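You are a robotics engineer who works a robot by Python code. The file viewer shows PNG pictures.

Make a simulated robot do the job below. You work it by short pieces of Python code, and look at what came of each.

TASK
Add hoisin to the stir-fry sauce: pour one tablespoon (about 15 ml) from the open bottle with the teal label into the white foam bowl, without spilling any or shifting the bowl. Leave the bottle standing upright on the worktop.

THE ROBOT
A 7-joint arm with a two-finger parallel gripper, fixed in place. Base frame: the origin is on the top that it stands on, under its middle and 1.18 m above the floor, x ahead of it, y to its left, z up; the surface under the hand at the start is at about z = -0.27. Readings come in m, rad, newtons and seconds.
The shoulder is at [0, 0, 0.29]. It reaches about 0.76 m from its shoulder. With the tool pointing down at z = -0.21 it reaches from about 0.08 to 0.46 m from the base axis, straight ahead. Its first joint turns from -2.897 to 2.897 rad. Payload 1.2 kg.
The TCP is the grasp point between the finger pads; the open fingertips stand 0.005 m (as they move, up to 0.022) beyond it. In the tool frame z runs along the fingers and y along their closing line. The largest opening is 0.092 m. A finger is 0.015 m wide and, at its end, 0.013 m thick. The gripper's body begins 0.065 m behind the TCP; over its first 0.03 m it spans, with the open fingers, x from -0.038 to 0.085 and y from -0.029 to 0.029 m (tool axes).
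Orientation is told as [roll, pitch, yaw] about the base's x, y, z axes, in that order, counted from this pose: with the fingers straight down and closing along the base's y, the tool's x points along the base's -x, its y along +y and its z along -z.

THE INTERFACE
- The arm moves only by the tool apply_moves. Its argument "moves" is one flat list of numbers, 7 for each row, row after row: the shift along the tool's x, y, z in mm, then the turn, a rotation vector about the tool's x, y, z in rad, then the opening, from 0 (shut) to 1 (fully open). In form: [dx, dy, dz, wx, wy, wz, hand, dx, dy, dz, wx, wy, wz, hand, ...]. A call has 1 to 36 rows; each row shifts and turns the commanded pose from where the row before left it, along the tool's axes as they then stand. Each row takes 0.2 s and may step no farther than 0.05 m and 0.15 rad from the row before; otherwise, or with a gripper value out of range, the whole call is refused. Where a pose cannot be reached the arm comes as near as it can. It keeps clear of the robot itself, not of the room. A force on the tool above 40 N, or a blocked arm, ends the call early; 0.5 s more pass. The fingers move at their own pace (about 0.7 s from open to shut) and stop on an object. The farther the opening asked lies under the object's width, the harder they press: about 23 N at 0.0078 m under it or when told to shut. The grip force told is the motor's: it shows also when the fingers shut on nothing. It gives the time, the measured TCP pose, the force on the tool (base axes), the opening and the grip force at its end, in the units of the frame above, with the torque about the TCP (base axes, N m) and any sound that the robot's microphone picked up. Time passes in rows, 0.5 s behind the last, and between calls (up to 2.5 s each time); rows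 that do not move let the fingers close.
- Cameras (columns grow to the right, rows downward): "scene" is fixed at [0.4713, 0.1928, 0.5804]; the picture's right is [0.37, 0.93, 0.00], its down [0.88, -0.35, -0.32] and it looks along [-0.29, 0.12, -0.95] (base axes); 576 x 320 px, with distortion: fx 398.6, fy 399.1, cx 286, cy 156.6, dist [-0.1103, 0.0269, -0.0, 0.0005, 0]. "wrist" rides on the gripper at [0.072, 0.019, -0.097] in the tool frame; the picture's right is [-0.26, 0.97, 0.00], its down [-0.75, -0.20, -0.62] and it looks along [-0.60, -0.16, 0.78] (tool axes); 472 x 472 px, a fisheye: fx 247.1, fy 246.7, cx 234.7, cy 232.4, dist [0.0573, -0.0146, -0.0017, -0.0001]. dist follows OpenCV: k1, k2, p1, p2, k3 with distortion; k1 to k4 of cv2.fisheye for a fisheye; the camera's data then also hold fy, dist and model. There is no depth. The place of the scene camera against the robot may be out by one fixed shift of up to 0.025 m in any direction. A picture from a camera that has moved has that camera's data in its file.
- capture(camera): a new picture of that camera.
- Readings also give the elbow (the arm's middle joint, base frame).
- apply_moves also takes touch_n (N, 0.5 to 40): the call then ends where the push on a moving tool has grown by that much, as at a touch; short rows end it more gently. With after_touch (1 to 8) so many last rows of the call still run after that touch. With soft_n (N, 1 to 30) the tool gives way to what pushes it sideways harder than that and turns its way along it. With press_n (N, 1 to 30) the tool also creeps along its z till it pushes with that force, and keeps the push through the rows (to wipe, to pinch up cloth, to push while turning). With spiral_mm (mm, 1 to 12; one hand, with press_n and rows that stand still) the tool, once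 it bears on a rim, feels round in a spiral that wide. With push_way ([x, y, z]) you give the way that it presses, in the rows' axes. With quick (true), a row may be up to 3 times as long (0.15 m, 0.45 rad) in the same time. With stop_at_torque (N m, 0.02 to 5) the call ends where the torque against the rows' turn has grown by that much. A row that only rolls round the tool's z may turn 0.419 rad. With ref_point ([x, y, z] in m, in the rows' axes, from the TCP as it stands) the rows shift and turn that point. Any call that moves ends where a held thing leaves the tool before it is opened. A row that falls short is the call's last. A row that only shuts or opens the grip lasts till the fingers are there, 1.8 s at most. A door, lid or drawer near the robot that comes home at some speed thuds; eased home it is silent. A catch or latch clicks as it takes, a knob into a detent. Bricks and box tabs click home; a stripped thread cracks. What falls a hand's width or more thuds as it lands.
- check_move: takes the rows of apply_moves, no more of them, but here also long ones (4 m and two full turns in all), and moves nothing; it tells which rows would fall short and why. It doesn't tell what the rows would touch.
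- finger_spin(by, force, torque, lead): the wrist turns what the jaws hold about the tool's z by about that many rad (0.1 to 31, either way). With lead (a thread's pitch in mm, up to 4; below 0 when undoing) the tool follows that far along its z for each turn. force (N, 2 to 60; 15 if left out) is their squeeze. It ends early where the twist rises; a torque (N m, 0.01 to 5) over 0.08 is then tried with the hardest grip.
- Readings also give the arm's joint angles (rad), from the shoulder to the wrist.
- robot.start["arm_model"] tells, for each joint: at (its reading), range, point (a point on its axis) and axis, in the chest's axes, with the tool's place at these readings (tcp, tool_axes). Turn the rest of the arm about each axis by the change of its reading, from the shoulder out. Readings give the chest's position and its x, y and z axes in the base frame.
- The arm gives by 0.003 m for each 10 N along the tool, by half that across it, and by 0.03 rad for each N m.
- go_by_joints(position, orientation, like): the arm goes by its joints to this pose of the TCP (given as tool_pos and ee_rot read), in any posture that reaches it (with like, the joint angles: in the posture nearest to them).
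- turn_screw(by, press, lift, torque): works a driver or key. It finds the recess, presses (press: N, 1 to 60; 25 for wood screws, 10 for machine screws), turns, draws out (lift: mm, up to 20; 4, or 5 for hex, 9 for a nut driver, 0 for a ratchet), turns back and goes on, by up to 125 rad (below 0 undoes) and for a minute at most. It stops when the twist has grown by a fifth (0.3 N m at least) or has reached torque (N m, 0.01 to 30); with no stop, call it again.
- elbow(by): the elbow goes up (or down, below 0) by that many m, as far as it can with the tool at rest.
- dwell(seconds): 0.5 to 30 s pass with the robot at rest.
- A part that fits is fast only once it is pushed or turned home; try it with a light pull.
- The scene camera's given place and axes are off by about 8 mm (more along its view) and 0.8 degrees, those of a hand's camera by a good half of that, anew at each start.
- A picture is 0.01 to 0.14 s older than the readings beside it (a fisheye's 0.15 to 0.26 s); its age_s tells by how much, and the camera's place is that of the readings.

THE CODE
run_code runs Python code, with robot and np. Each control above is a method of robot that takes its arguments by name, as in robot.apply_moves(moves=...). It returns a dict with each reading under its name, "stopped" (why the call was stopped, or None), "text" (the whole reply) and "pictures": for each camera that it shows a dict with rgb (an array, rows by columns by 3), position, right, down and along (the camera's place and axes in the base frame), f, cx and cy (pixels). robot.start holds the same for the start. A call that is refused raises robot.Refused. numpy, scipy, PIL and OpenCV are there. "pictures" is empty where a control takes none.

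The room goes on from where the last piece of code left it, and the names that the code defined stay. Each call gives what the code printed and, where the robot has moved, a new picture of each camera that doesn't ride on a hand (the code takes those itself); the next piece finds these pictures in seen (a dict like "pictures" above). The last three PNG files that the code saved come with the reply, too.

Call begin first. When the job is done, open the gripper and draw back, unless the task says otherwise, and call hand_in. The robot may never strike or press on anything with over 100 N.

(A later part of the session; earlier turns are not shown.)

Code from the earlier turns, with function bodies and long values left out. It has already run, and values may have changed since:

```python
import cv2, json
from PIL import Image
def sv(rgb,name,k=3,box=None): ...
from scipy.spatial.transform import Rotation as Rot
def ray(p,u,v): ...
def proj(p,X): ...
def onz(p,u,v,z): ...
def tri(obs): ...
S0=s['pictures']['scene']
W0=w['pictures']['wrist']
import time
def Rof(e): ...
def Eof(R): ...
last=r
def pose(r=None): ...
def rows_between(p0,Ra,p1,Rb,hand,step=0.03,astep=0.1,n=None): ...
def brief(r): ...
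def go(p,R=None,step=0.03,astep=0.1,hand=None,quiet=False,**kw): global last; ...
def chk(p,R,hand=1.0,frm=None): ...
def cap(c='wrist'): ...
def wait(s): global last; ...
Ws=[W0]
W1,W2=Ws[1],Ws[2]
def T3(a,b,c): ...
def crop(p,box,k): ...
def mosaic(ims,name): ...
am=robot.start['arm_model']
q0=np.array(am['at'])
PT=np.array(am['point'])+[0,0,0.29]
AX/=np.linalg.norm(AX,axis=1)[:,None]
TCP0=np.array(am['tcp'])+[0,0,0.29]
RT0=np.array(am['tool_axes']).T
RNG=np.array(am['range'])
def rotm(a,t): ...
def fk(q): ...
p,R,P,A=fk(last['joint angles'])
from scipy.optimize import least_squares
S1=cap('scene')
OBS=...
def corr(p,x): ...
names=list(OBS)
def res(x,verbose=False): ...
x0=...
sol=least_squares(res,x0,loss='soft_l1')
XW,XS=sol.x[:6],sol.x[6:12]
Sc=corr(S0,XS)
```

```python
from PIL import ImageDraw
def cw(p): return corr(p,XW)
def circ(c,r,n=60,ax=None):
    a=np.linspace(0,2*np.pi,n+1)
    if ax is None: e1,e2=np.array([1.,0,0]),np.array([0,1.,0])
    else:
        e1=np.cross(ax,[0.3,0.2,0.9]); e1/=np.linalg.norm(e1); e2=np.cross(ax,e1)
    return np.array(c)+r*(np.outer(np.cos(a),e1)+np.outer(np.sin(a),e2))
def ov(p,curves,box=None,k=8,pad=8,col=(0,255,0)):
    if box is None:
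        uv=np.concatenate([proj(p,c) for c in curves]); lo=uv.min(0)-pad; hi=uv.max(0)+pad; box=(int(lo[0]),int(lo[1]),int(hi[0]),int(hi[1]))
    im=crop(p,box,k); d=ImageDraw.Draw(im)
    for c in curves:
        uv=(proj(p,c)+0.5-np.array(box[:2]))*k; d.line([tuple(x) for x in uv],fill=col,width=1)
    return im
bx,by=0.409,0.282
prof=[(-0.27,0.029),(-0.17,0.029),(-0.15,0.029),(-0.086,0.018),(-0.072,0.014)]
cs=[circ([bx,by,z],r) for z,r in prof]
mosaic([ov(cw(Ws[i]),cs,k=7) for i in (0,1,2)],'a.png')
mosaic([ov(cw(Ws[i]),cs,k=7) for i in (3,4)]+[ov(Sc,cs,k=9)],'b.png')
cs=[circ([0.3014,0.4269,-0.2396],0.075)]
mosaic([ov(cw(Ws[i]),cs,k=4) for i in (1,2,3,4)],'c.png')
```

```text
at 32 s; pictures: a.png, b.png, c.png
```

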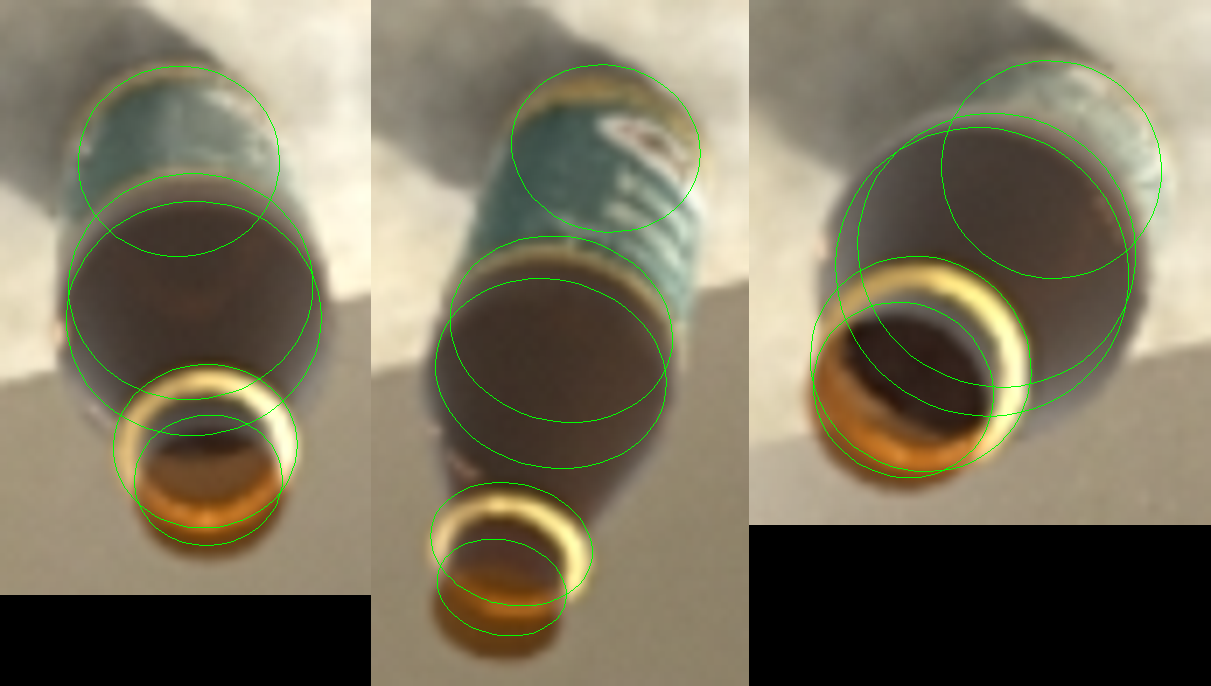

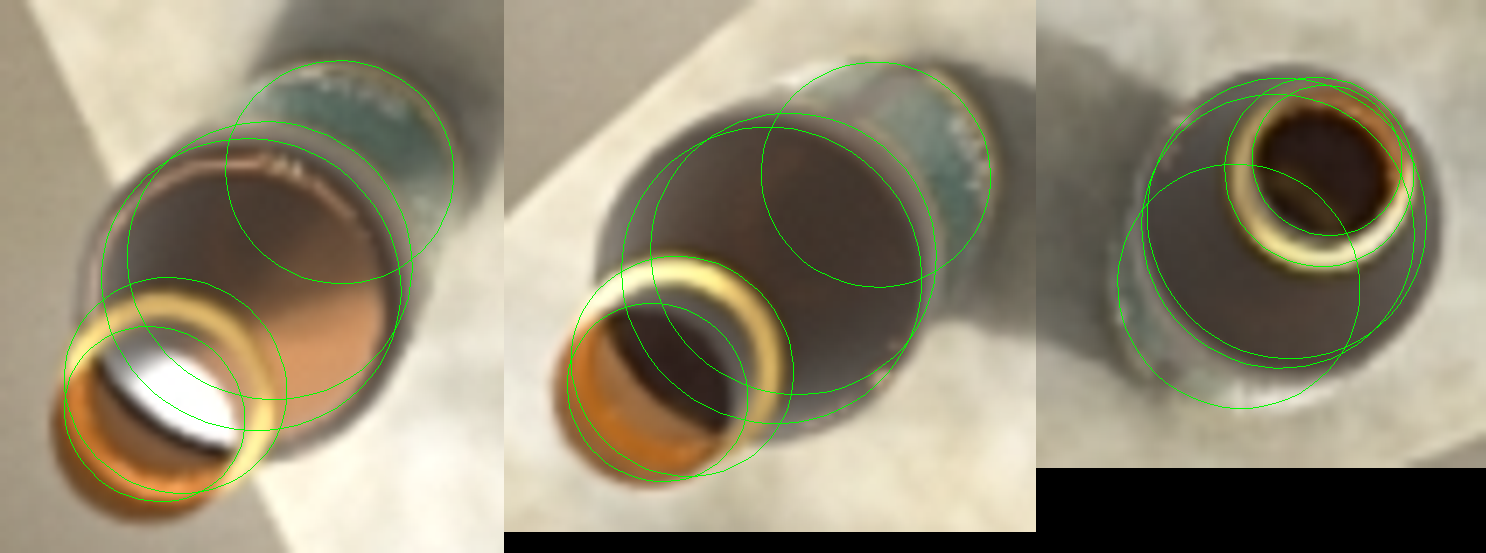

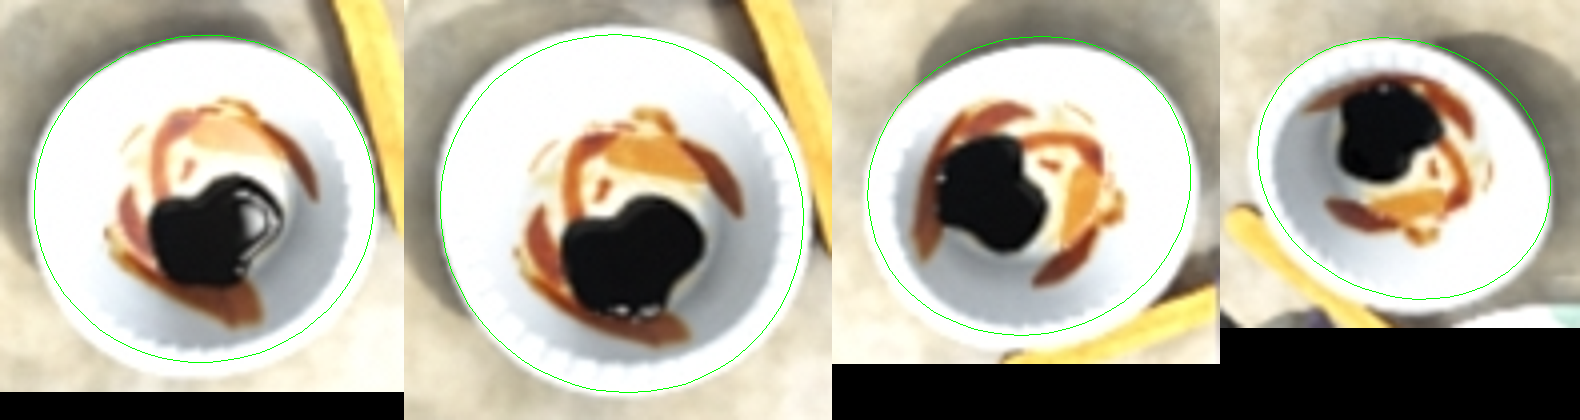

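```python
BX=np.array([0.4095,0.282]); BOWL=np.array([0.301,0.427,-0.229])
def dcyl(X,c,r,z1):
    a=np.hypot(X[:,0]-c[0],X[:,1]-c[1])-r; b=X[:,2]-z1
    return np.where((a>0)&(b>0),np.hypot(a,b),np.maximum(a,b))
def dbox(X,lo,hi):
    d=np.maximum(np.array(lo)-X,X-np.array(hi)); return np.linalg.norm(np.maximum(d,0),axis=1)+np.minimum(d.max(1),0)
OB={'mw':lambda X:dbox(X,[-0.25,-0.25,-0.3],[0.155,0.247,0.003]),
'handle':lambda X:dbox(X,[0.14,0.09,-0.24],[0.205,0.135,-0.03]),
'bluecap':lambda X:dcyl(X,[0.252,0.147],0.019,-0.033),'bluebody':lambda X:dcyl(X,[0.252,0.147],0.033,-0.10),
'yelcap':lambda X:dcyl(X,[0.173,0.339],0.017,-0.052),'yelbody':lambda X:dcyl(X,[0.173,0.339],0.029,-0.11),
'bowl':lambda X:dcyl(X,BOWL,0.078,-0.226),'plate':lambda X:dcyl(X,[0.11,0.47],0.115,-0.22),
'garlic':lambda X:dcyl(X,[-0.01,0.35],0.06,-0.07),'wok':lambda X:dcyl(X,[0.2,0.84],0.18,-0.14),
'table':lambda X:X[:,2]+0.255}
def spheres(q):
    p,R,P,A=fk(q); S=[]
    for a,b,r,n in ((P[1],P[3],0.06,6),(P[3],P[4],0.05,7),(P[4],P[5],0.052,2),(P[5],P[6],0.045,3)):
        for t in np.linspace(0,1,n): S.append([*(a+(b-a)*t),r])
    for l,r in (([0,0,-0.11],0.04),([0,0.025,-0.08],0.03),([0,-0.025,-0.08],0.03),([0.075,0.019,-0.1],0.03),([0.04,0.01,-0.125],0.02),([0,0.06,-0.03],0.012),([0,-0.06,-0.03],0.012),([0,0.052,0],0.012),([0,-0.052,0],0.012)):
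        S.append([*(p+R@np.array(l)),r])
    return np.array(S)
def clear(q,ob=None):
    S=spheres(q); best=(9,)
    for n,f in (ob or OB).items():
        d=f(S[:,:3])-S[:,3]; i=int(d.argmin())
        if d[i]<best[0]: best=(round(float(d[i]),3),n,i)
    return best
def ik(p,R,q,it=60):
    q=np.array(q,float)
    for i in range(it):
        pp,RR,P,A=fk(q); e=np.r_[p-pp,0.3*Rot.from_matrix(R@RR.T).as_rotvec()]
        if np.linalg.norm(e)<2e-4: return q,True
        J=np.r_[np.cross(A,pp-P).T,0.3*A.T]
        dq=J.T@np.linalg.solve(J@J.T+1e-4*np.eye(6),e); dq*=min(1,0.4/np.abs(dq).max())
        q=np.clip(q+dq,RNG[:,0]+0.03,RNG[:,1]-0.03)
    return q,False
def Rg(psi,phi,up=True):
    psi,phi=np.radians([psi,phi]); z=np.array([np.cos(psi)*np.cos(phi),np.sin(psi)*np.cos(phi),-np.sin(phi)])
    x=np.array([np.cos(psi)*np.sin(phi),np.sin(psi)*np.sin(phi),np.cos(phi)])*(1 if up else -1)
    return np.array([x,np.cross(z,x),z]).T
rng=np.random.default_rng(0)
def best_ik(p,R,n=14):
    out=[]
    for i in range(n):
        s0=np.array([-0.6,1.8,0,0.6,0,-0.5,0])+rng.normal(size=7)*[0.3,0.2,0.9,0.3,0.5,0.5,1.8]
        q,ok=ik(p,R,np.clip(s0,RNG[:,0],RNG[:,1]),40)
        if ok: out.append((clear(q),q))
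    out.sort(key=lambda a:-a[0][0]); return out
t=time.time()
for zg in (-0.16,):
  for phi in (10,20,30,40):
    for psi in (-15,0,15,35,55,70,85):
        o=best_ik(np.array([*BX,zg]),Rg(psi,phi))
        if o: print(zg,phi,psi,o[0][0],o[0][1].round(2))
print(time.time()-t)
```

```text
-0.16 10 35 (-0.061, 'bluebody', 14) [-0.57  2.01  0.    1.04 -0.17 -1.3   2.97]
-0.16 20 15 (0.005, 'bluebody', 14) [-0.54  1.96  0.46  1.08  0.58 -1.16 -2.97]
-0.16 20 35 (-0.045, 'bluebody', 14) [-0.84  1.93 -0.2   1.18  0.47 -1.09 -2.44]
-0.16 20 55 (-0.03, 'bluebody', 14) [-0.78  1.99 -0.56  1.1  -0.35 -1.23 -2.97]
-0.16 30 0 (-0.003, 'yelcap', 13) [-0.8   1.9   0.31  0.92  0.94 -0.57 -2.43]
-0.16 30 15 (0.018, 'bluebody', 14) [-0.52  1.84  0.44  1.2   0.57 -0.97 -2.97]
-0.16 30 35 (-0.029, 'bluecap', 14) [-0.53  1.77  0.06  1.31 -0.09 -0.97  2.97]
-0.16 30 55 (-0.011, 'bluecap', 14) [-0.84  1.9  -0.61  1.21 -0.43 -1.07 -2.97]
-0.16 30 70 (0.027, 'bluebody', 14) [-0.68  1.99 -0.81  0.93 -0.87 -1.    2.97]
-0.16 40 -15 (0.026, 'yelcap', 14) [-0.61  2.02  1.03  0.66  1.02 -0.76 -2.97]
-0.16 40 0 (0.036, 'yelcap', 14) [-0.52  1.87  0.7   1.04  0.86 -0.73 -2.9 ]
-0.16 40 15 (0.026, 'bluecap', 14) [-1.    1.74 -0.26  1.27  0.42 -0.46 -2.2 ]
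-0.16 40 35 (-0.011, 'bluecap', 14) [-1.31  2.02 -0.89  1.35  0.08 -0.72 -1.79]
-0.16 40 55 (0.001, 'bluecap', 14) [-0.7   1.75 -0.43  1.24 -0.56 -0.75  2.97]
-0.16 40 70 (0.035, 'bluecap', 14) [-0.73  1.9  -0.78  1.02 -0.86 -0.79  2.97]
-0.16 40 85 (0.074, 'bluecap', 14) [-0.52  1.99 -0.88  0.61 -1.05 -0.59  2.84]
14.771832466125488
at 32 s; pictures: none, as the robot has not moved
```

```python
def null_scan(p,R,q,n=25,h=0.08):
    out=[(clear(q),q)]
    for sg in (1,-1):
        qq=q.copy(); prev=None
        for i in range(n):
            pp,RR,P,A=fk(qq); J=np.r_[np.cross(A,pp-P).T,0.3*A.T]; v=np.linalg.svd(J)[2][-1]
            v=v*sg*np.sign(v[2]) if prev is None else v*np.sign(v@prev); prev=v
            q2,ok=ik(p,R,qq+h*v,10)
            if not ok or np.linalg.norm(q2-qq)<0.2*h: break
            qq=q2; out.append((clear(qq),qq))
    return out
def best2(p,R,n=5):
    o=best_ik(p,R,n)
    if not o: return None
    al=[]
    for c,q in o[:2]: al+=null_scan(p,R,q,15,0.12)
    al.sort(key=lambda a:-a[0][0]); return al[0]
t=time.time()
for up in (False,):
 for zg in (-0.165,-0.15):
  for phi in (20,27,34,40):
    for psi in (-10,0,10,20,65,72,80,88):
        o=best2(np.array([*BX,zg]),Rg(psi,phi,up))
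        if o: print(up,zg,phi,psi,o[0],o[1].round(2))
print(time.time()-t)
```

```text
False -0.165 20 10 (0.017, 'mw', 10) [-0.51  2.03  0.6   0.99  0.58 -1.18  0.04]
False -0.165 27 0 (0.011, 'yelcap', 13) [-0.58  2.02  0.75  0.87  0.86 -0.99  0.22]
False -0.165 27 10 (0.025, 'bluebody', 14) [-0.52  1.94  0.57  1.07  0.67 -1.03  0.16]
False -0.165 27 20 (-0.003, 'bluebody', 14) [-0.45  1.88  0.41  1.21  0.32 -1.07 -0.08]
False -0.165 27 65 (0.007, 'bluebody', 14) [-0.47  1.95 -0.4   0.92 -0.9  -0.76 -0.58]
False -0.165 27 72 (0.027, 'bluebody', 14) [-0.47  2.02 -0.58  0.75 -0.98 -0.76 -0.48]
False -0.165 34 -10 (0.013, 'yelcap', 14) [-0.68  2.02  0.8   0.68  1.   -0.72  0.33]
False -0.165 34 0 (0.024, 'yelcap', 14) [-0.58  1.93  0.66  0.95  0.88 -0.8   0.31]
False -0.165 34 10 (0.034, 'mw', 13) [-0.55  1.85  0.48  1.13  0.69 -0.84  0.27]
False -0.165 34 20 (0.009, 'bluecap', 14) [-0.42  1.82  0.45  1.26  0.34 -0.94 -0.11]
False -0.165 34 65 (0.019, 'bluecap', 14) [-0.49  1.85 -0.35  1.03 -0.82 -0.64 -0.57]
False -0.165 34 72 (0.036, 'bluebody', 14) [-0.33  1.88 -0.17  0.91 -0.87 -0.35 -0.82]
False -0.165 40 -10 (0.026, 'yelcap', 14) [-0.71  1.91  0.58  0.78  0.97 -0.46  0.49]
False -0.165 40 0 (0.035, 'yelcap', 14) [-0.62  1.84  0.52  1.02  0.84 -0.6   0.41]
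False -0.165 40 10 (0.038, 'bluecap', 14) [-0.38  1.86  0.69  1.18  0.61 -0.85 -0.06]
False -0.165 40 20 (0.014, 'bluecap', 14) [-0.44  1.76  0.43  1.28  0.38 -0.79 -0.05]
False -0.165 40 65 (0.023, 'bluecap', 14) [-0.25  1.77  0.11  1.12 -0.59 -0.29 -0.95]
False -0.165 40 72 (0.04, 'bluecap', 14) [-0.18  1.81  0.18  1.03 -0.61 -0.1  -1.09]
False -0.165 40 80 (0.055, 'bluebody', 21) [-0.02  1.89  0.49  0.94 -0.42  0.22 -1.45]
False -0.165 40 88 (0.067, 'table', 21) [-0.2   1.96  0.06  0.6  -0.83  0.24 -1.01]
False -0.15 20 10 (0.021, 'mw', 14) [-0.44  1.99  0.65  1.1   0.53 -1.25 -0.06]
False -0.15 20 20 (-0.008, 'bluebody', 14) [-0.44  1.9   0.42  1.22  0.25 -1.22 -0.16]
False -0.15 27 -10 (-0.005, 'yelcap', 13) [-0.78  2.03  0.69  0.62  1.09 -0.7   0.48]
False -0.15 27 0 (0.015, 'yelcap', 14) [-0.57  1.97  0.73  0.95  0.95 -0.99  0.31]
False -0.15 27 10 (0.03, 'bluebody', 14) [-0.38  1.93  0.7   1.18  0.55 -1.15 -0.1 ]
False -0.15 27 20 (0.005, 'bluecap', 14) [-0.43  1.83  0.43  1.28  0.34 -1.09 -0.08]
False -0.15 27 65 (0.014, 'bluebody', 14) [-0.09  1.9   0.24  1.06 -0.78 -0.27 -1.23]
False -0.15 27 72 (0.033, 'bluebody', 14) [-0.64  2.   -0.82  0.89 -0.97 -1.02 -0.27]
False -0.15 27 80 (0.054, 'table', 21) [-0.24  2.01 -0.21  0.61 -1.06 -0.23 -0.82]
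False -0.15 34 -10 (0.014, 'yelcap', 13) [-0.77  1.91  0.52  0.79  1.05 -0.49  0.61]
False -0.15 34 0 (0.025, 'yelcap', 14) [-0.66  1.84  0.5   1.04  0.93 -0.68  0.53]
False -0.15 34 10 (0.036, 'bluecap', 14) [-0.51  1.8   0.52  1.21  0.72 -0.88  0.25]
False -0.15 34 20 (0.009, 'bluecap', 14) [-0.4   1.77  0.46  1.33  0.38 -0.95 -0.09]
False -0.15 34 65 (0.019, 'bluecap', 14) [-0.65  1.84 -0.58  1.11 -0.85 -0.82 -0.36]
False -0.15 34 72 (0.038, 'bluecap', 14) [-0.68  1.93 -0.8   0.98 -0.96 -0.89 -0.26]
False -0.15 34 80 (0.055, 'bluebody', 21) [-0.16  1.87  0.09  0.87 -0.83  0.01 -1.09]
False -0.15 40 -10 (0.03, 'yelcap', 14) [-0.79  1.81  0.35  0.91  0.94 -0.29  0.71]
False -0.15 40 0 (0.039, 'yelcap', 13) [-0.79  1.73  0.21  1.12  0.78 -0.4   0.73]
False -0.15 40 10 (0.039, 'bluecap', 14) [-0.3   1.85  0.79  1.25  0.62 -0.92 -0.17]
False -0.15 40 20 (0.015, 'bluecap', 14) [-0.47  1.69  0.38  1.34  0.42 -0.78  0.05]
False -0.15 40 65 (0.024, 'bluecap', 14) [-0.35  1.71 -0.06  1.19 -0.67 -0.39 -0.81]
False -0.15 40 72 (0.04, 'bluebody', 21) [-0.04  1.79  0.42  1.14 -0.44 -0.02 -1.32]
False -0.15 40 80 (0.055, 'bluebody', 21) [-0.7   1.98 -1.04  0.85 -1.03 -0.86 -0.15]
False -0.15 40 88 (0.072, 'bluebody', 21) [-0.03  1.87  0.49  0.88 -0.44  0.4  -1.48]
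14.932957887649536
at 32 s; pictures: none, as the robot has not moved
```

```python
def sim(p1,R1,q=None,n=12,ob=None):
    q=np.array(last['joint angles']) if q is None else q
    p0,Ra,_,_=fk(q); rv=Rot.from_matrix(Ra.T@R1).as_rotvec(); worst=(9,); okall=True
    for t in np.linspace(0,1,n+1)[1:]:
        q,ok=ik(p0+(np.array(p1)-p0)*t,Ra@Rot.from_rotvec(rv*t).as_matrix(),q); okall&=ok
        c=clear(q,ob)
        if c[0]<worst[0]: worst=c
    return okall,worst,q.round(2)
R1=Rg(80,55,False); p1=[0.39,0.19,0.03]
print(sim(p1,R1), chk(p1,R1))
go(p1,R1); print(clear(last['joint angles']))
R2=Rg(80,48,False); p2=[0.395,0.195,-0.08]
print(sim(p2,R2), chk(p2,R2))
```

```text
(True, (0.088, 'bluecap', 25), array([-0.49,  1.08, -0.54,  1.76, -1.01, -0.02, -0.93])) every row is in reach
t 35.7 pos [0.3883, 0.1898, 0.0328] rot [-0.002, -0.608, 1.393] F [0.4, 0.1, 0.6] None T [0.0, -0.03, -0.01] op 0.092 0.0 q [-0.485, 1.066, -0.536, 1.766, -0.998, -0.017, -0.93] elb [0.2441, 0.111, 0.4066] STOP None
(0.093, 'bluecap', 25)
(True, (0.057, 'bluecap', 23), array([-0.34,  1.45, -0.4 ,  1.47, -1.03, -0.19, -1.01])) every row is in reach
at 36 s; pictures: scene
```

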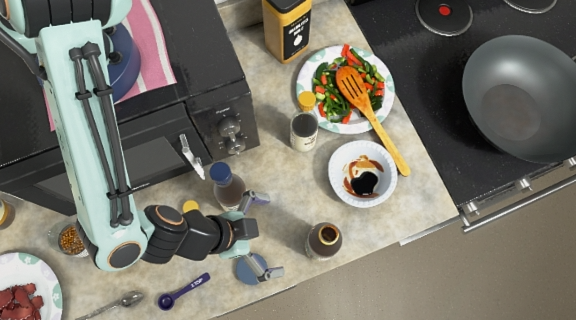

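```python
go(p2,R2,step=0.02); wait(0.6); print(clear(last['joint angles']))
W5=cap(); Ws.append(W5); sv(W5['rgb'],'w1.png',2)
R3=Rg(80,45,False); p3=[0.398,0.205,-0.14]
print(sim(p3,R3), chk(p3,R3))
```

```text
t 37.3 pos [0.3941, 0.1952, -0.0805] rot [-0.002, -0.73, 1.4] F [-0.3, 0.3, -0.4] None T [-0.01, 0.02, 0.01] op 0.092 0.1 q [-0.347, 1.457, -0.408, 1.473, -1.028, -0.197, -1.009] elb [0.2782, 0.0895, 0.2959] STOP None
(0.057, 'bluecap', 23)
(True, (0.048, 'bluebody', 23), array([-0.29,  1.68, -0.34,  1.2 , -1.  , -0.21, -0.97])) every row is in reach
at 38 s; pictures: scene, w1.png
```

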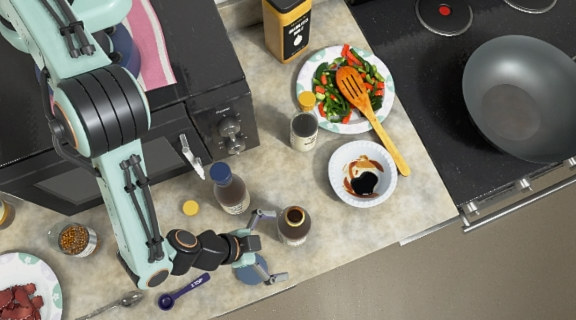

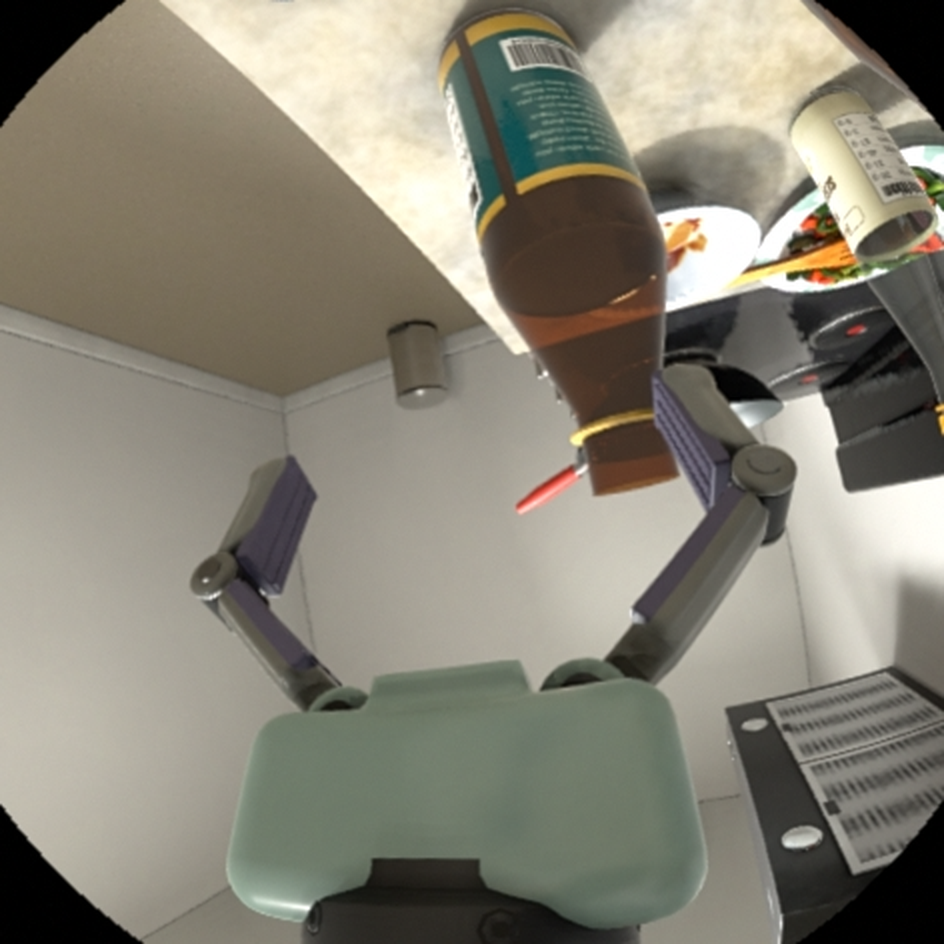

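```python
wait(3); brief(last)
S2=cap('scene'); W6=cap(); Ws.append(W6)
mosaic([crop(S1,(200,130,420,310),4),crop(S2,(200,130,420,310),4)],'a.png')
print('ring scene',onz(Sc,294.5,215.5,-0.084))
b=onz(Sc,294.5,215.5,-0.084)[:2]
prof=[(-0.27,0.031),(-0.175,0.031),(-0.15,0.031),(-0.084,0.017),(-0.066,0.014)]
cs=[circ([*b,z],r) for z,r in prof]
mosaic([ov(cw(W6),cs,k=3.5,pad=25),ov(corr(S2,XS),cs,k=9)],'b.png')
```

```text
t 40.9 pos [0.3939, 0.1952, -0.0804] rot [-0.002, -0.73, 1.4] F [-0.3, 0.8, 0.3] [-0.02, 0.08, -0.16] T [0.0, 0.0, 0.04] op 0.092 0.2 q [-0.349, 1.456, -0.408, 1.473, -1.028, -0.197, -1.009] elb [0.2782, 0.0895, 0.2959] STOP None
ring scene [ 0.3592  0.2403 -0.084 ]
at 41 s; pictures: scene, a.png, b.png
```

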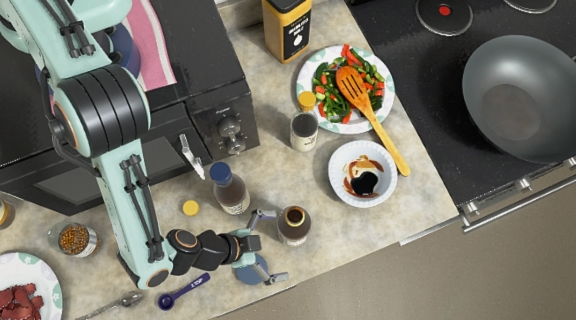

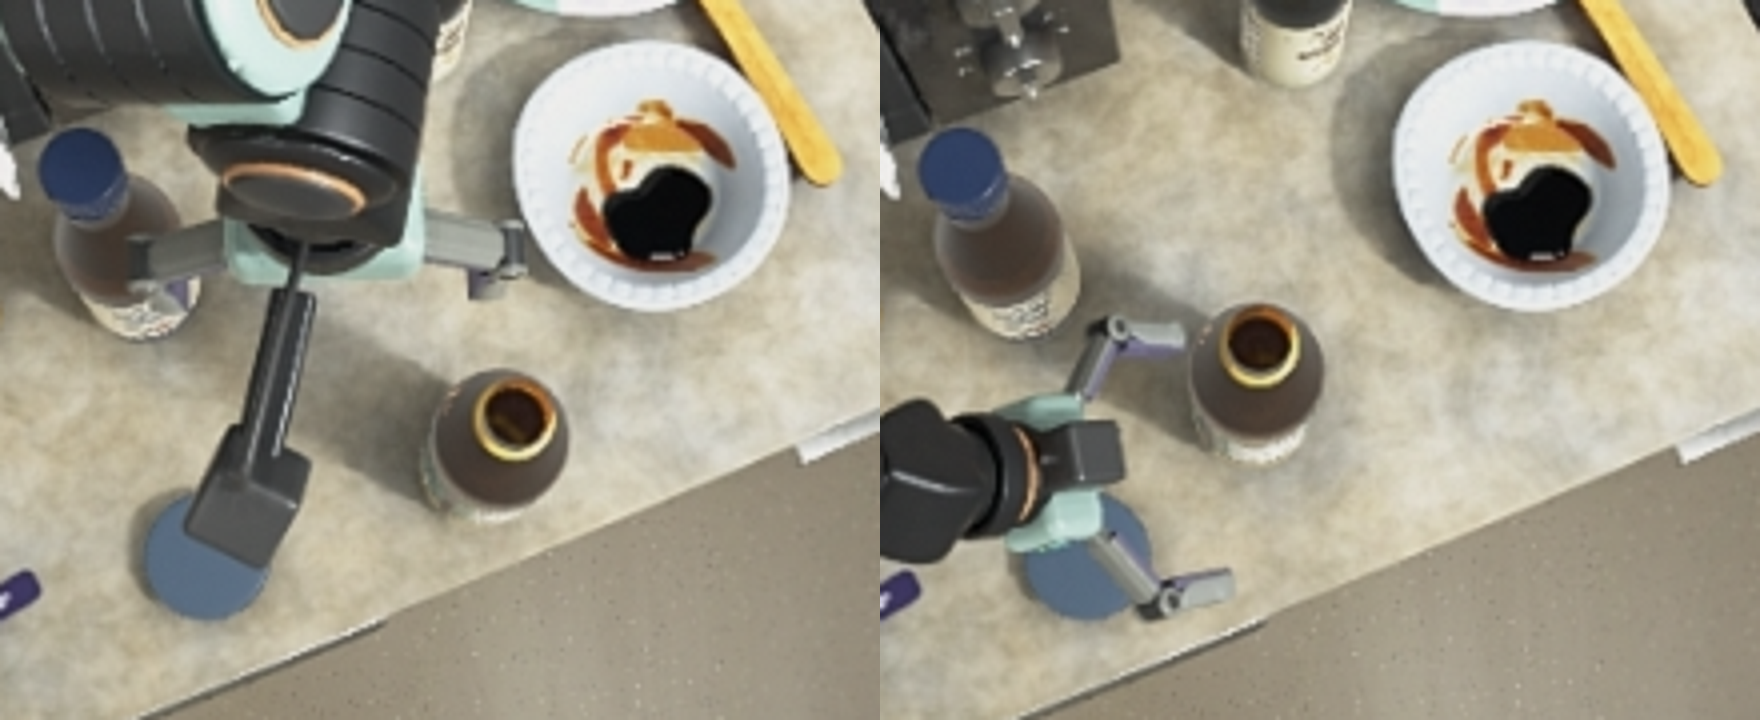

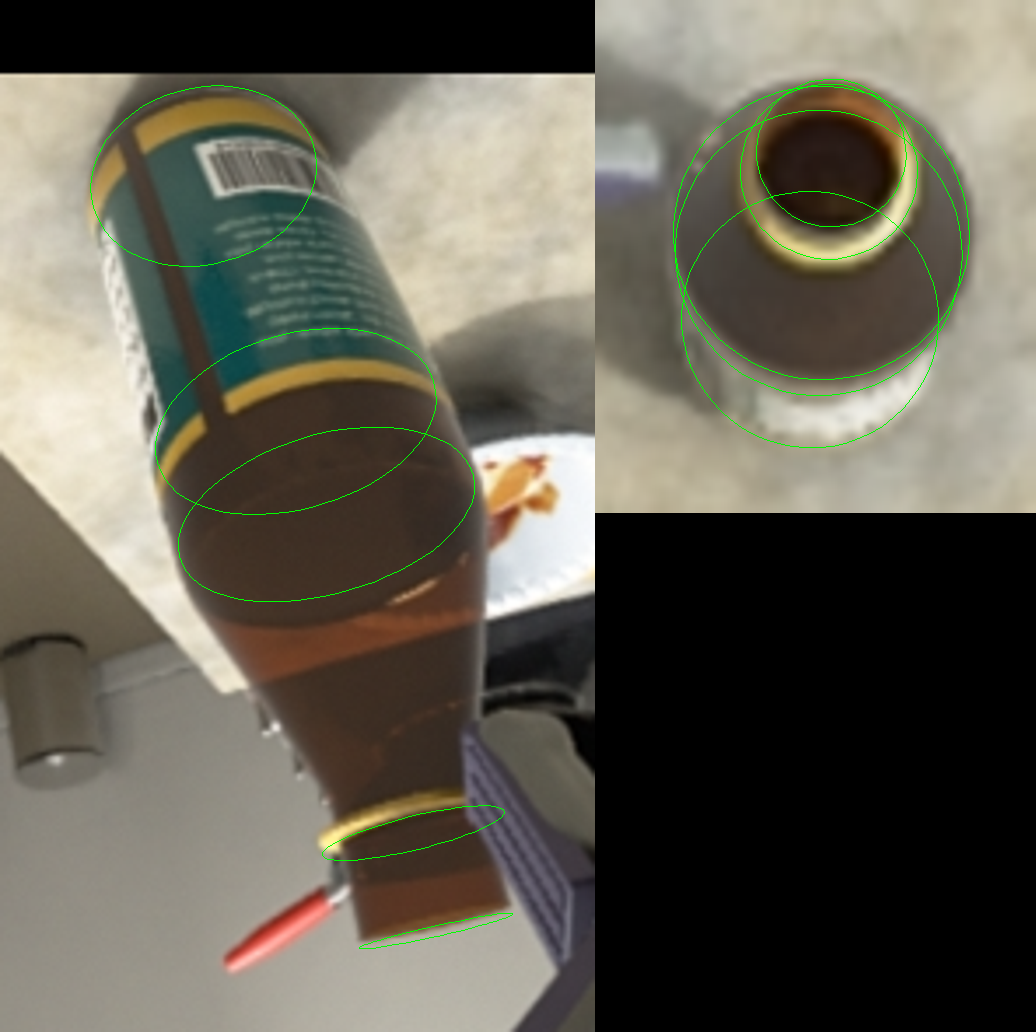

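```python
R3=Rg(90,48,False); p3=[0.385,0.155,-0.10]
print(sim(p3,R3), chk(p3,R3))
BX=np.array([0.3595,0.2405])
for zg in (-0.17,-0.16):
  for phi in (20,27,34):
    for psi in (-25,-15,-5,85,92,100,108):
        o=best2(np.array([*BX,zg]),Rg(psi,phi,False))
        if o: print(zg,phi,psi,o[0],o[1].round(2))
```

```text
(True, (0.035, 'bluebody', 23), array([-0.25,  1.56, -0.47,  1.33, -1.16, -0.06, -1.15])) every row is in reach
-0.17 27 -15 (-0.02, 'mw', 10) [-1.17  1.98 -0.09  0.95  1.01  0.03  1.35]
-0.17 27 -5 (-0.02, 'mw', 14) [-0.66  2.02  0.66  1.03  1.27 -0.96  0.79]
-0.17 27 85 (0.017, 'bluebody', 19) [ 0.2   2.02  0.47  1.01 -0.67  0.35 -1.69]
-0.17 34 -25 (-0.02, 'yelcap', 14) [-0.82  2.02  0.68  0.7   1.29 -0.47  0.81]
-0.17 34 -15 (-0.008, 'yelcap', 13) [-0.6   2.03  0.86  0.95  1.3  -0.89  0.67]
-0.17 34 -5 (-0.009, 'mw', 14) [-0.49  1.99  0.79  1.16  1.19 -1.02  0.58]
-0.17 34 85 (0.019, 'bluebody', 19) [ 0.08  1.89  0.29  1.11 -0.71  0.17 -1.53]
-0.17 34 92 (0.026, 'bluebody', 19) [-0.31  1.99 -0.52  0.74 -1.25 -0.33 -0.9 ]
-0.16 20 -5 (-0.037, 'mw', 10) [-0.96  2.02  0.27  0.96  1.29 -0.56  1.15]
-0.16 27 -15 (-0.015, 'mw', 10) [-1.25  1.94 -0.21  1.05  0.91  0.1   1.46]
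-0.16 27 85 (0.017, 'bluebody', 19) [ 0.23  1.99  0.49  1.08 -0.64  0.33 -1.72]
-0.16 27 92 (0.025, 'bluebody', 19) [-0.11  2.03 -0.15  0.68 -1.21  0.02 -1.1 ]
-0.16 34 -25 (-0.02, 'yelcap', 13) [-1.01  1.89  0.16  0.9   1.1   0.01  1.16]
-0.16 34 -15 (-0.005, 'yelcap', 14) [-0.64  1.96  0.75  1.02  1.32 -0.77  0.79]
-0.16 34 -5 (-0.009, 'mw', 11) [-0.67  1.87  0.52  1.23  1.18 -0.76  0.86]
-0.16 34 85 (0.019, 'bluebody', 19) [-0.1   1.83 -0.01  1.11 -0.96 -0.04 -1.29]
-0.16 34 92 (0.026, 'bluebody', 19) [-0.23  1.9  -0.29  0.88 -1.17 -0.12 -1.08]
-0.16 34 100 (0.034, 'bluebody', 23) [ 0.    1.94  0.21  0.82 -0.86  0.47 -1.42]
at 41 s; pictures: scene
```

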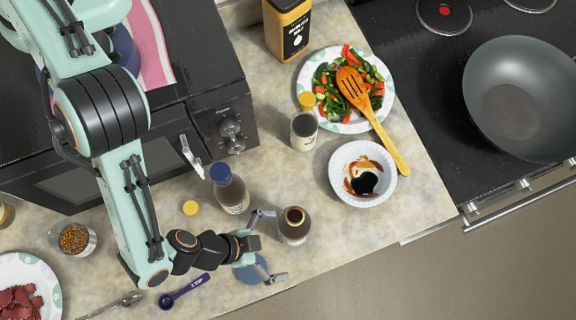

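```python
def Rz(a): return Rot.from_euler('z',a,degrees=True).as_matrix()
def Ry(a): return Rot.from_euler('y',a,degrees=True).as_matrix()
RL=0.014
def pourpose(lip,th,be,sg,phi,L):
    Rb=Rz(be)@Ry(th); a=Rb[:,2]; dn=Rb[:,0]
    return np.array(lip)-RL*dn-L*a, Rb@Rz(sg)@Rg(0,phi,False)
def vis(q,X,cam=Sc['position']):
    S=spheres(q); d=cam-X; d/=np.linalg.norm(d); v=S[:,:3]-X
    return round(float((np.linalg.norm(v-np.outer(v@d,d),axis=1)-S[:,3]).min()),3)
for zg in (-0.18,-0.172):
  for phi in (30,34,37):
    for psi in (84,88,92):
        o=best2(np.array([*BX,zg]),Rg(psi,phi,False))
        if o: print(zg,phi,psi,o[0],o[1].round(2))
print()
for be in (100,115,130,145,160,175):
  for sg in (-80,-65,-50,-35,-20):
    lip=np.array([*(BOWL[:2]-0.008*Rz(be)[:2,0]),-0.165])
    p,R=pourpose(lip,78,be,sg,34,0.108); o=best2(p,R,4)
    if o: print(be,sg,o[0],o[1].round(2),'vis',vis(o[1],np.array([0.301,0.427,-0.265])))
```

```text
-0.18 30 84 (0.017, 'bluebody', 19) [-0.22  2.01 -0.29  0.82 -1.17 -0.28 -1.04]
-0.18 30 88 (0.021, 'bluebody', 19) [-0.02  2.01  0.11  0.82 -0.97  0.17 -1.32]
-0.18 34 84 (0.018, 'bluebody', 21) [-0.1   1.92  0.    1.   -0.95 -0.04 -1.27]
-0.18 34 88 (0.022, 'bluebody', 19) [-0.37  2.02 -0.61  0.77 -1.23 -0.49 -0.83]
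-0.18 34 92 (0.026, 'bluebody', 19) [-0.22  2.01 -0.33  0.69 -1.17 -0.13 -0.98]
-0.18 37 92 (0.026, 'bluebody', 19) [-0.26  1.96 -0.34  0.79 -1.13 -0.14 -1.  ]
-0.172 30 84 (0.017, 'bluebody', 19) [-0.19  1.96 -0.21  0.9  -1.14 -0.22 -1.12]
-0.172 30 88 (0.021, 'bluebody', 19) [ 0.22  2.01  0.55  1.02 -0.52  0.42 -1.78]
-0.172 34 84 (0.018, 'bluebody', 21) [-0.29  1.91 -0.33  0.98 -1.14 -0.32 -1.04]
-0.172 34 88 (0.022, 'bluebody', 19) [ 0.23  1.96  0.58  1.1  -0.4   0.37 -1.83]
-0.172 37 84 (0.018, 'bluebody', 21) [-0.24  1.85 -0.2   1.07 -1.02 -0.21 -1.12]
-0.172 37 88 (0.023, 'bluebody', 19) [-0.23  1.87 -0.2   0.99 -1.04 -0.12 -1.13]
-0.172 37 92 (0.026, 'bluebody', 19) [-0.18  1.89 -0.14  0.91 -1.03  0.02 -1.16]

100 -50 (-0.031, 'yelcap', 14) [-1.5   2.03 -0.91  0.82 -0.13  0.71  0.43] vis 0.038
100 -35 (-0.003, 'yelcap', 14) [-1.43  1.97 -1.    0.83 -0.46  0.6   0.39] vis 0.024
100 -20 (0.036, 'yelcap', 14) [-1.02  1.99  0.32  0.29  1.01  0.58 -1.41] vis 0.01
115 -50 (-0.039, 'yelcap', 14) [-0.88  1.99  0.73  0.66  1.09 -0.5  -1.3 ] vis 0.023
115 -35 (0.002, 'yelcap', 14) [-0.96  1.84  0.28  0.78  0.87  0.08 -1.19] vis 0.009
115 -20 (0.044, 'yelcap', 14) [-0.92  1.93  0.47  0.43  0.96  0.3  -1.68] vis -0.002
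130 -50 (-0.014, 'yelcap', 14) [-1.12  1.86 -0.14  0.93  0.63 -0.11 -0.8 ] vis 0.01
130 -35 (0.019, 'yelcap', 14) [-0.72  1.88  0.68  0.79  0.84 -0.34 -1.78] vis -0.001
130 -20 (0.045, 'bowl', 25) [-1.19  2.02 -1.31  0.57 -0.7   0.32 -0.04] vis -0.016
145 -65 (0.004, 'yelbody', 14) [-0.73  1.97  0.41  0.85  0.46 -0.82 -1.56] vis 0.013
145 -50 (0.019, 'yelcap', 14) [-0.82  1.84  0.23  0.92  0.5  -0.47 -1.48] vis 0.003
145 -35 (0.034, 'bowl', 25) [-1.32  2.02 -1.1   0.88 -0.26  0.01 -0.34] vis -0.009
145 -20 (0.045, 'bowl', 25) [-0.99  1.86 -0.3   0.6   0.16  0.42 -1.36] vis -0.034
160 -65 (0.016, 'bowl', 23) [-0.88  1.97 -0.11  0.76  0.24 -0.64 -1.28] vis 0.012
160 -50 (0.026, 'bowl', 25) [-0.47  1.97  0.74  0.84  0.13 -0.53 -2.54] vis -0.0
160 -35 (0.034, 'bowl', 25) [-1.12  1.94 -0.82  0.73 -0.15 -0.04 -0.89] vis -0.023
175 -50 (0.026, 'bowl', 25) [-0.62  1.99  0.38  0.55 -0.08 -0.21 -2.36] vis -0.007
175 -35 (0.034, 'bowl', 25) [-0.79  1.97  0.01  0.4   0.01  0.1  -2.04] vis -0.028
at 41 s; pictures: none, as the robot has not moved
```

```python
def avg(c='wrist',n=6):
    ps=[cap(c) for i in range(n)]; p=dict(ps[-1]); p['f32']=np.mean([x['rgb'].astype(np.float32) for x in ps],0); p['rgb']=np.clip(p['f32']+.5,0,255).astype(np.uint8); return p
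def enh(p,lo=30,hi=130):
    q=dict(p); q['rgb']=np.clip((p.get('f32',p['rgb'].astype(np.float32))-lo)*255/(hi-lo),0,255).astype(np.uint8); return q
W6=avg()
R3=Rg(92,42,False); p3=[0.378,0.185,-0.115]
print(sim(p3,R3), chk(p3,R3))
go(p3,R3,step=0.01,astep=0.05); wait(0.8); print(clear(last['joint angles']))
W7=avg()
mosaic([crop(W6,(200,0,360,260),4),crop(enh(W6),(200,0,360,260),4)],'a.png')
mosaic([crop(W7,(170,0,370,330),3.5),crop(enh(W7),(170,0,370,330),3.5)],'b.png')
```

```text
(True, (0.023, 'bluebody', 23), array([-0.23,  1.66, -0.41,  1.19, -1.2 , -0.07, -1.15])) every row is in reach
t 42.3 pos [0.3782, 0.186, -0.1174] rot [0.003, -0.835, 1.6] F [0.3, -0.2, 0.0] None T [-0.02, 0.02, 0.01] op 0.092 0.0 q [-0.223, 1.665, -0.4, 1.178, -1.187, -0.063, -1.141] elb [0.2827, 0.053, 0.2318] STOP None
(0.025, 'bluebody', 23)
at 43 s; pictures: scene, a.png, b.png
```

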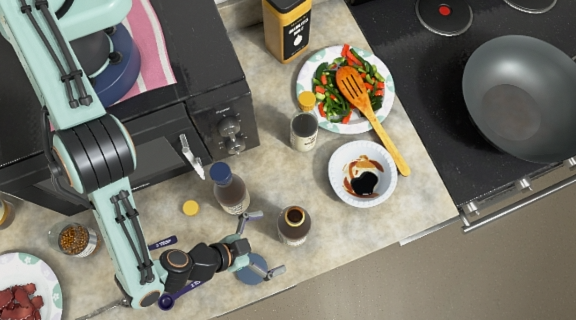

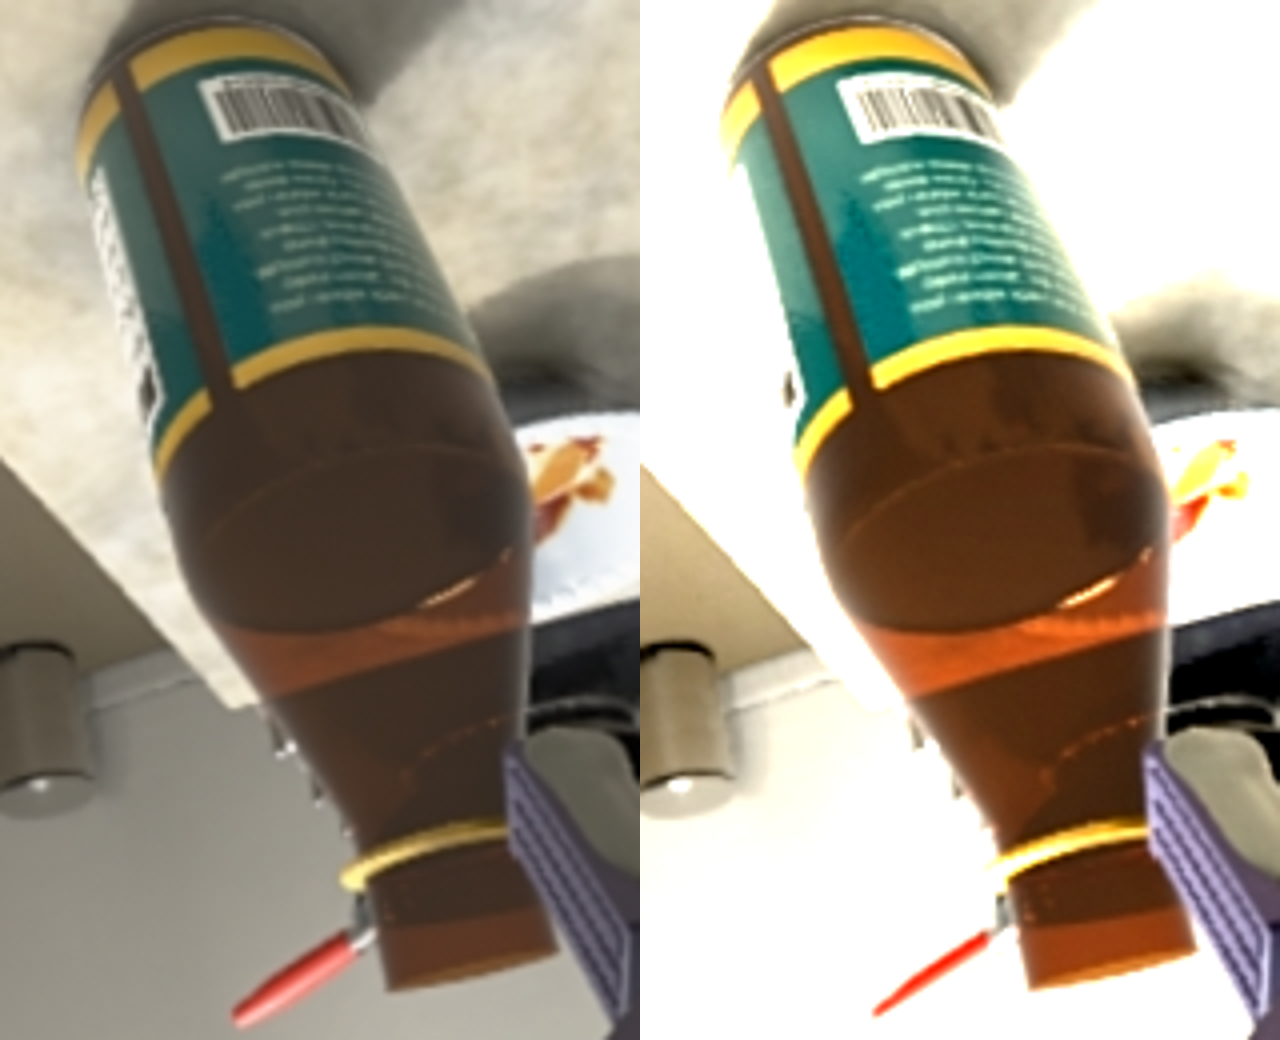

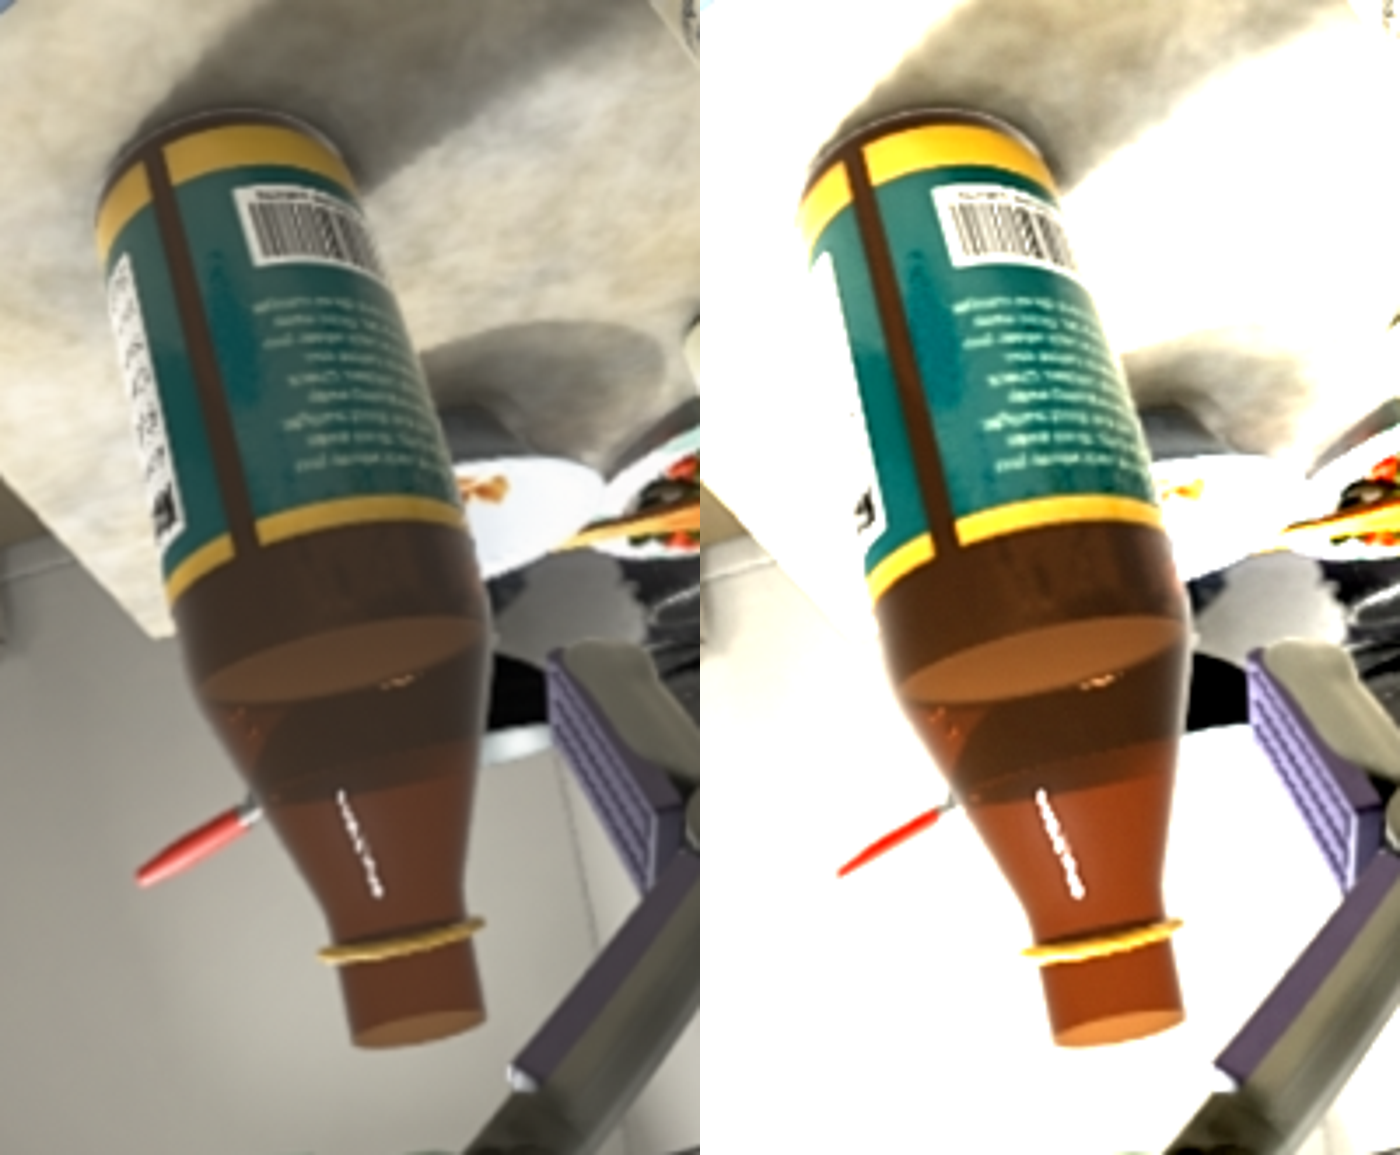

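```python
def px(box,k,pts): return [(box[0]+(u+.5)/k-.5,box[1]+(v+.5)/k-.5) for u,v in pts]
C6,C7=cw(W6),cw(W7)
sil6=px((200,0),4,[(79,160),(110,295),(154,475),(352,95),(420,232),(490,378)])
sil7=px((170,0),3.5,[(97,240),(128,415),(166,600),(358,195),(412,355),(466,520)])
def tang(c,uv,b):
    o,d=ray(c,*uv); n=np.array([-d[1],d[0]])/np.hypot(d[0],d[1]); t=((b-o[:2])@d[:2])/(d[:2]@d[:2])
    return abs((b-o[:2])@n), o[2]+t*d[2]
def rs(x):
    o=[(tang(C6,u,x[:2])[0]-x[2])/0.0005 for u in sil6]+[(tang(C7,u,x[:2])[0]-x[2])/0.0005 for u in sil7]
    o+=list((x[:2]-[0.3592,0.2403])/0.0015)
    return o
so=least_squares(rs,[*BX,0.031]); print(so.x,np.round(so.fun,1))
BX=so.x[:2]; RB=so.x[2]
def rect(c,b,k=5000,w=0.045,z0=-0.28,z1=-0.055,img=None):
    v=b-c['position'][:2]; v/=np.linalg.norm(v); e=np.array([v[1],-v[0],0])
    xs=np.arange(-w,w,1/k); zs=np.arange(z1,z0,-1/k); Xg,Zg=np.meshgrid(xs,zs)
    Pw=np.array([*b,0])+Xg.reshape(-1,1)*e+Zg.reshape(-1,1)*np.array([0,0,1.])
    uv=proj(c,Pw).astype(np.float32).reshape(*Xg.shape,2)
    im=Image.fromarray(cv2.remap(c['rgb'] if img is None else img,uv[...,0],uv[...,1],cv2.INTER_CUBIC)); d=ImageDraw.Draw(im)
    for z in np.arange(-0.27,-0.055,0.01): y=(z1-z)*k; d.line([(0,y),(25,y)],fill=(0,255,0)); d.text((27,y-5),'%.2f'%z,fill=(255,0,0))
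    return im
mosaic([rect(C6,BX),rect(C7,BX)],'a.png')
# shoulder silhouette
for nm,c,pts in (('7',C7,px((170,0),3.5,[(178,650),(200,715),(232,775),(268,835),(300,880),(328,925),(341,975),(352,1040),(478,570),(490,640),(486,720),(474,800),(464,870),(466,912),(473,950),(485,1015)])),):
    for u in pts: print(np.round(tang(c,u,BX),4))
```

```text
[0.359  0.2394 0.0321] [-0.1  1.2  0.8  0.4 -1.4 -0.7 -1.4  0.  -0.6  1.3 -0.3  0.7 -0.1 -0.6]
[ 0.0314 -0.1512]
[ 0.0297 -0.1371]
[ 0.0258 -0.1239]
[ 0.0212 -0.1108]
[ 0.0167 -0.1007]
[ 0.0131 -0.0908]
[ 0.0125 -0.0804]
[ 0.0129 -0.067 ]
[ 0.032  -0.1532]
[ 0.0307 -0.1389]
[ 0.0262 -0.1237]
[ 0.0204 -0.109 ]
[ 0.0156 -0.096 ]
[ 0.0143 -0.0878]
[ 0.0142 -0.0801]
[ 0.0142 -0.0668]
at 43 s; pictures: a.png
```

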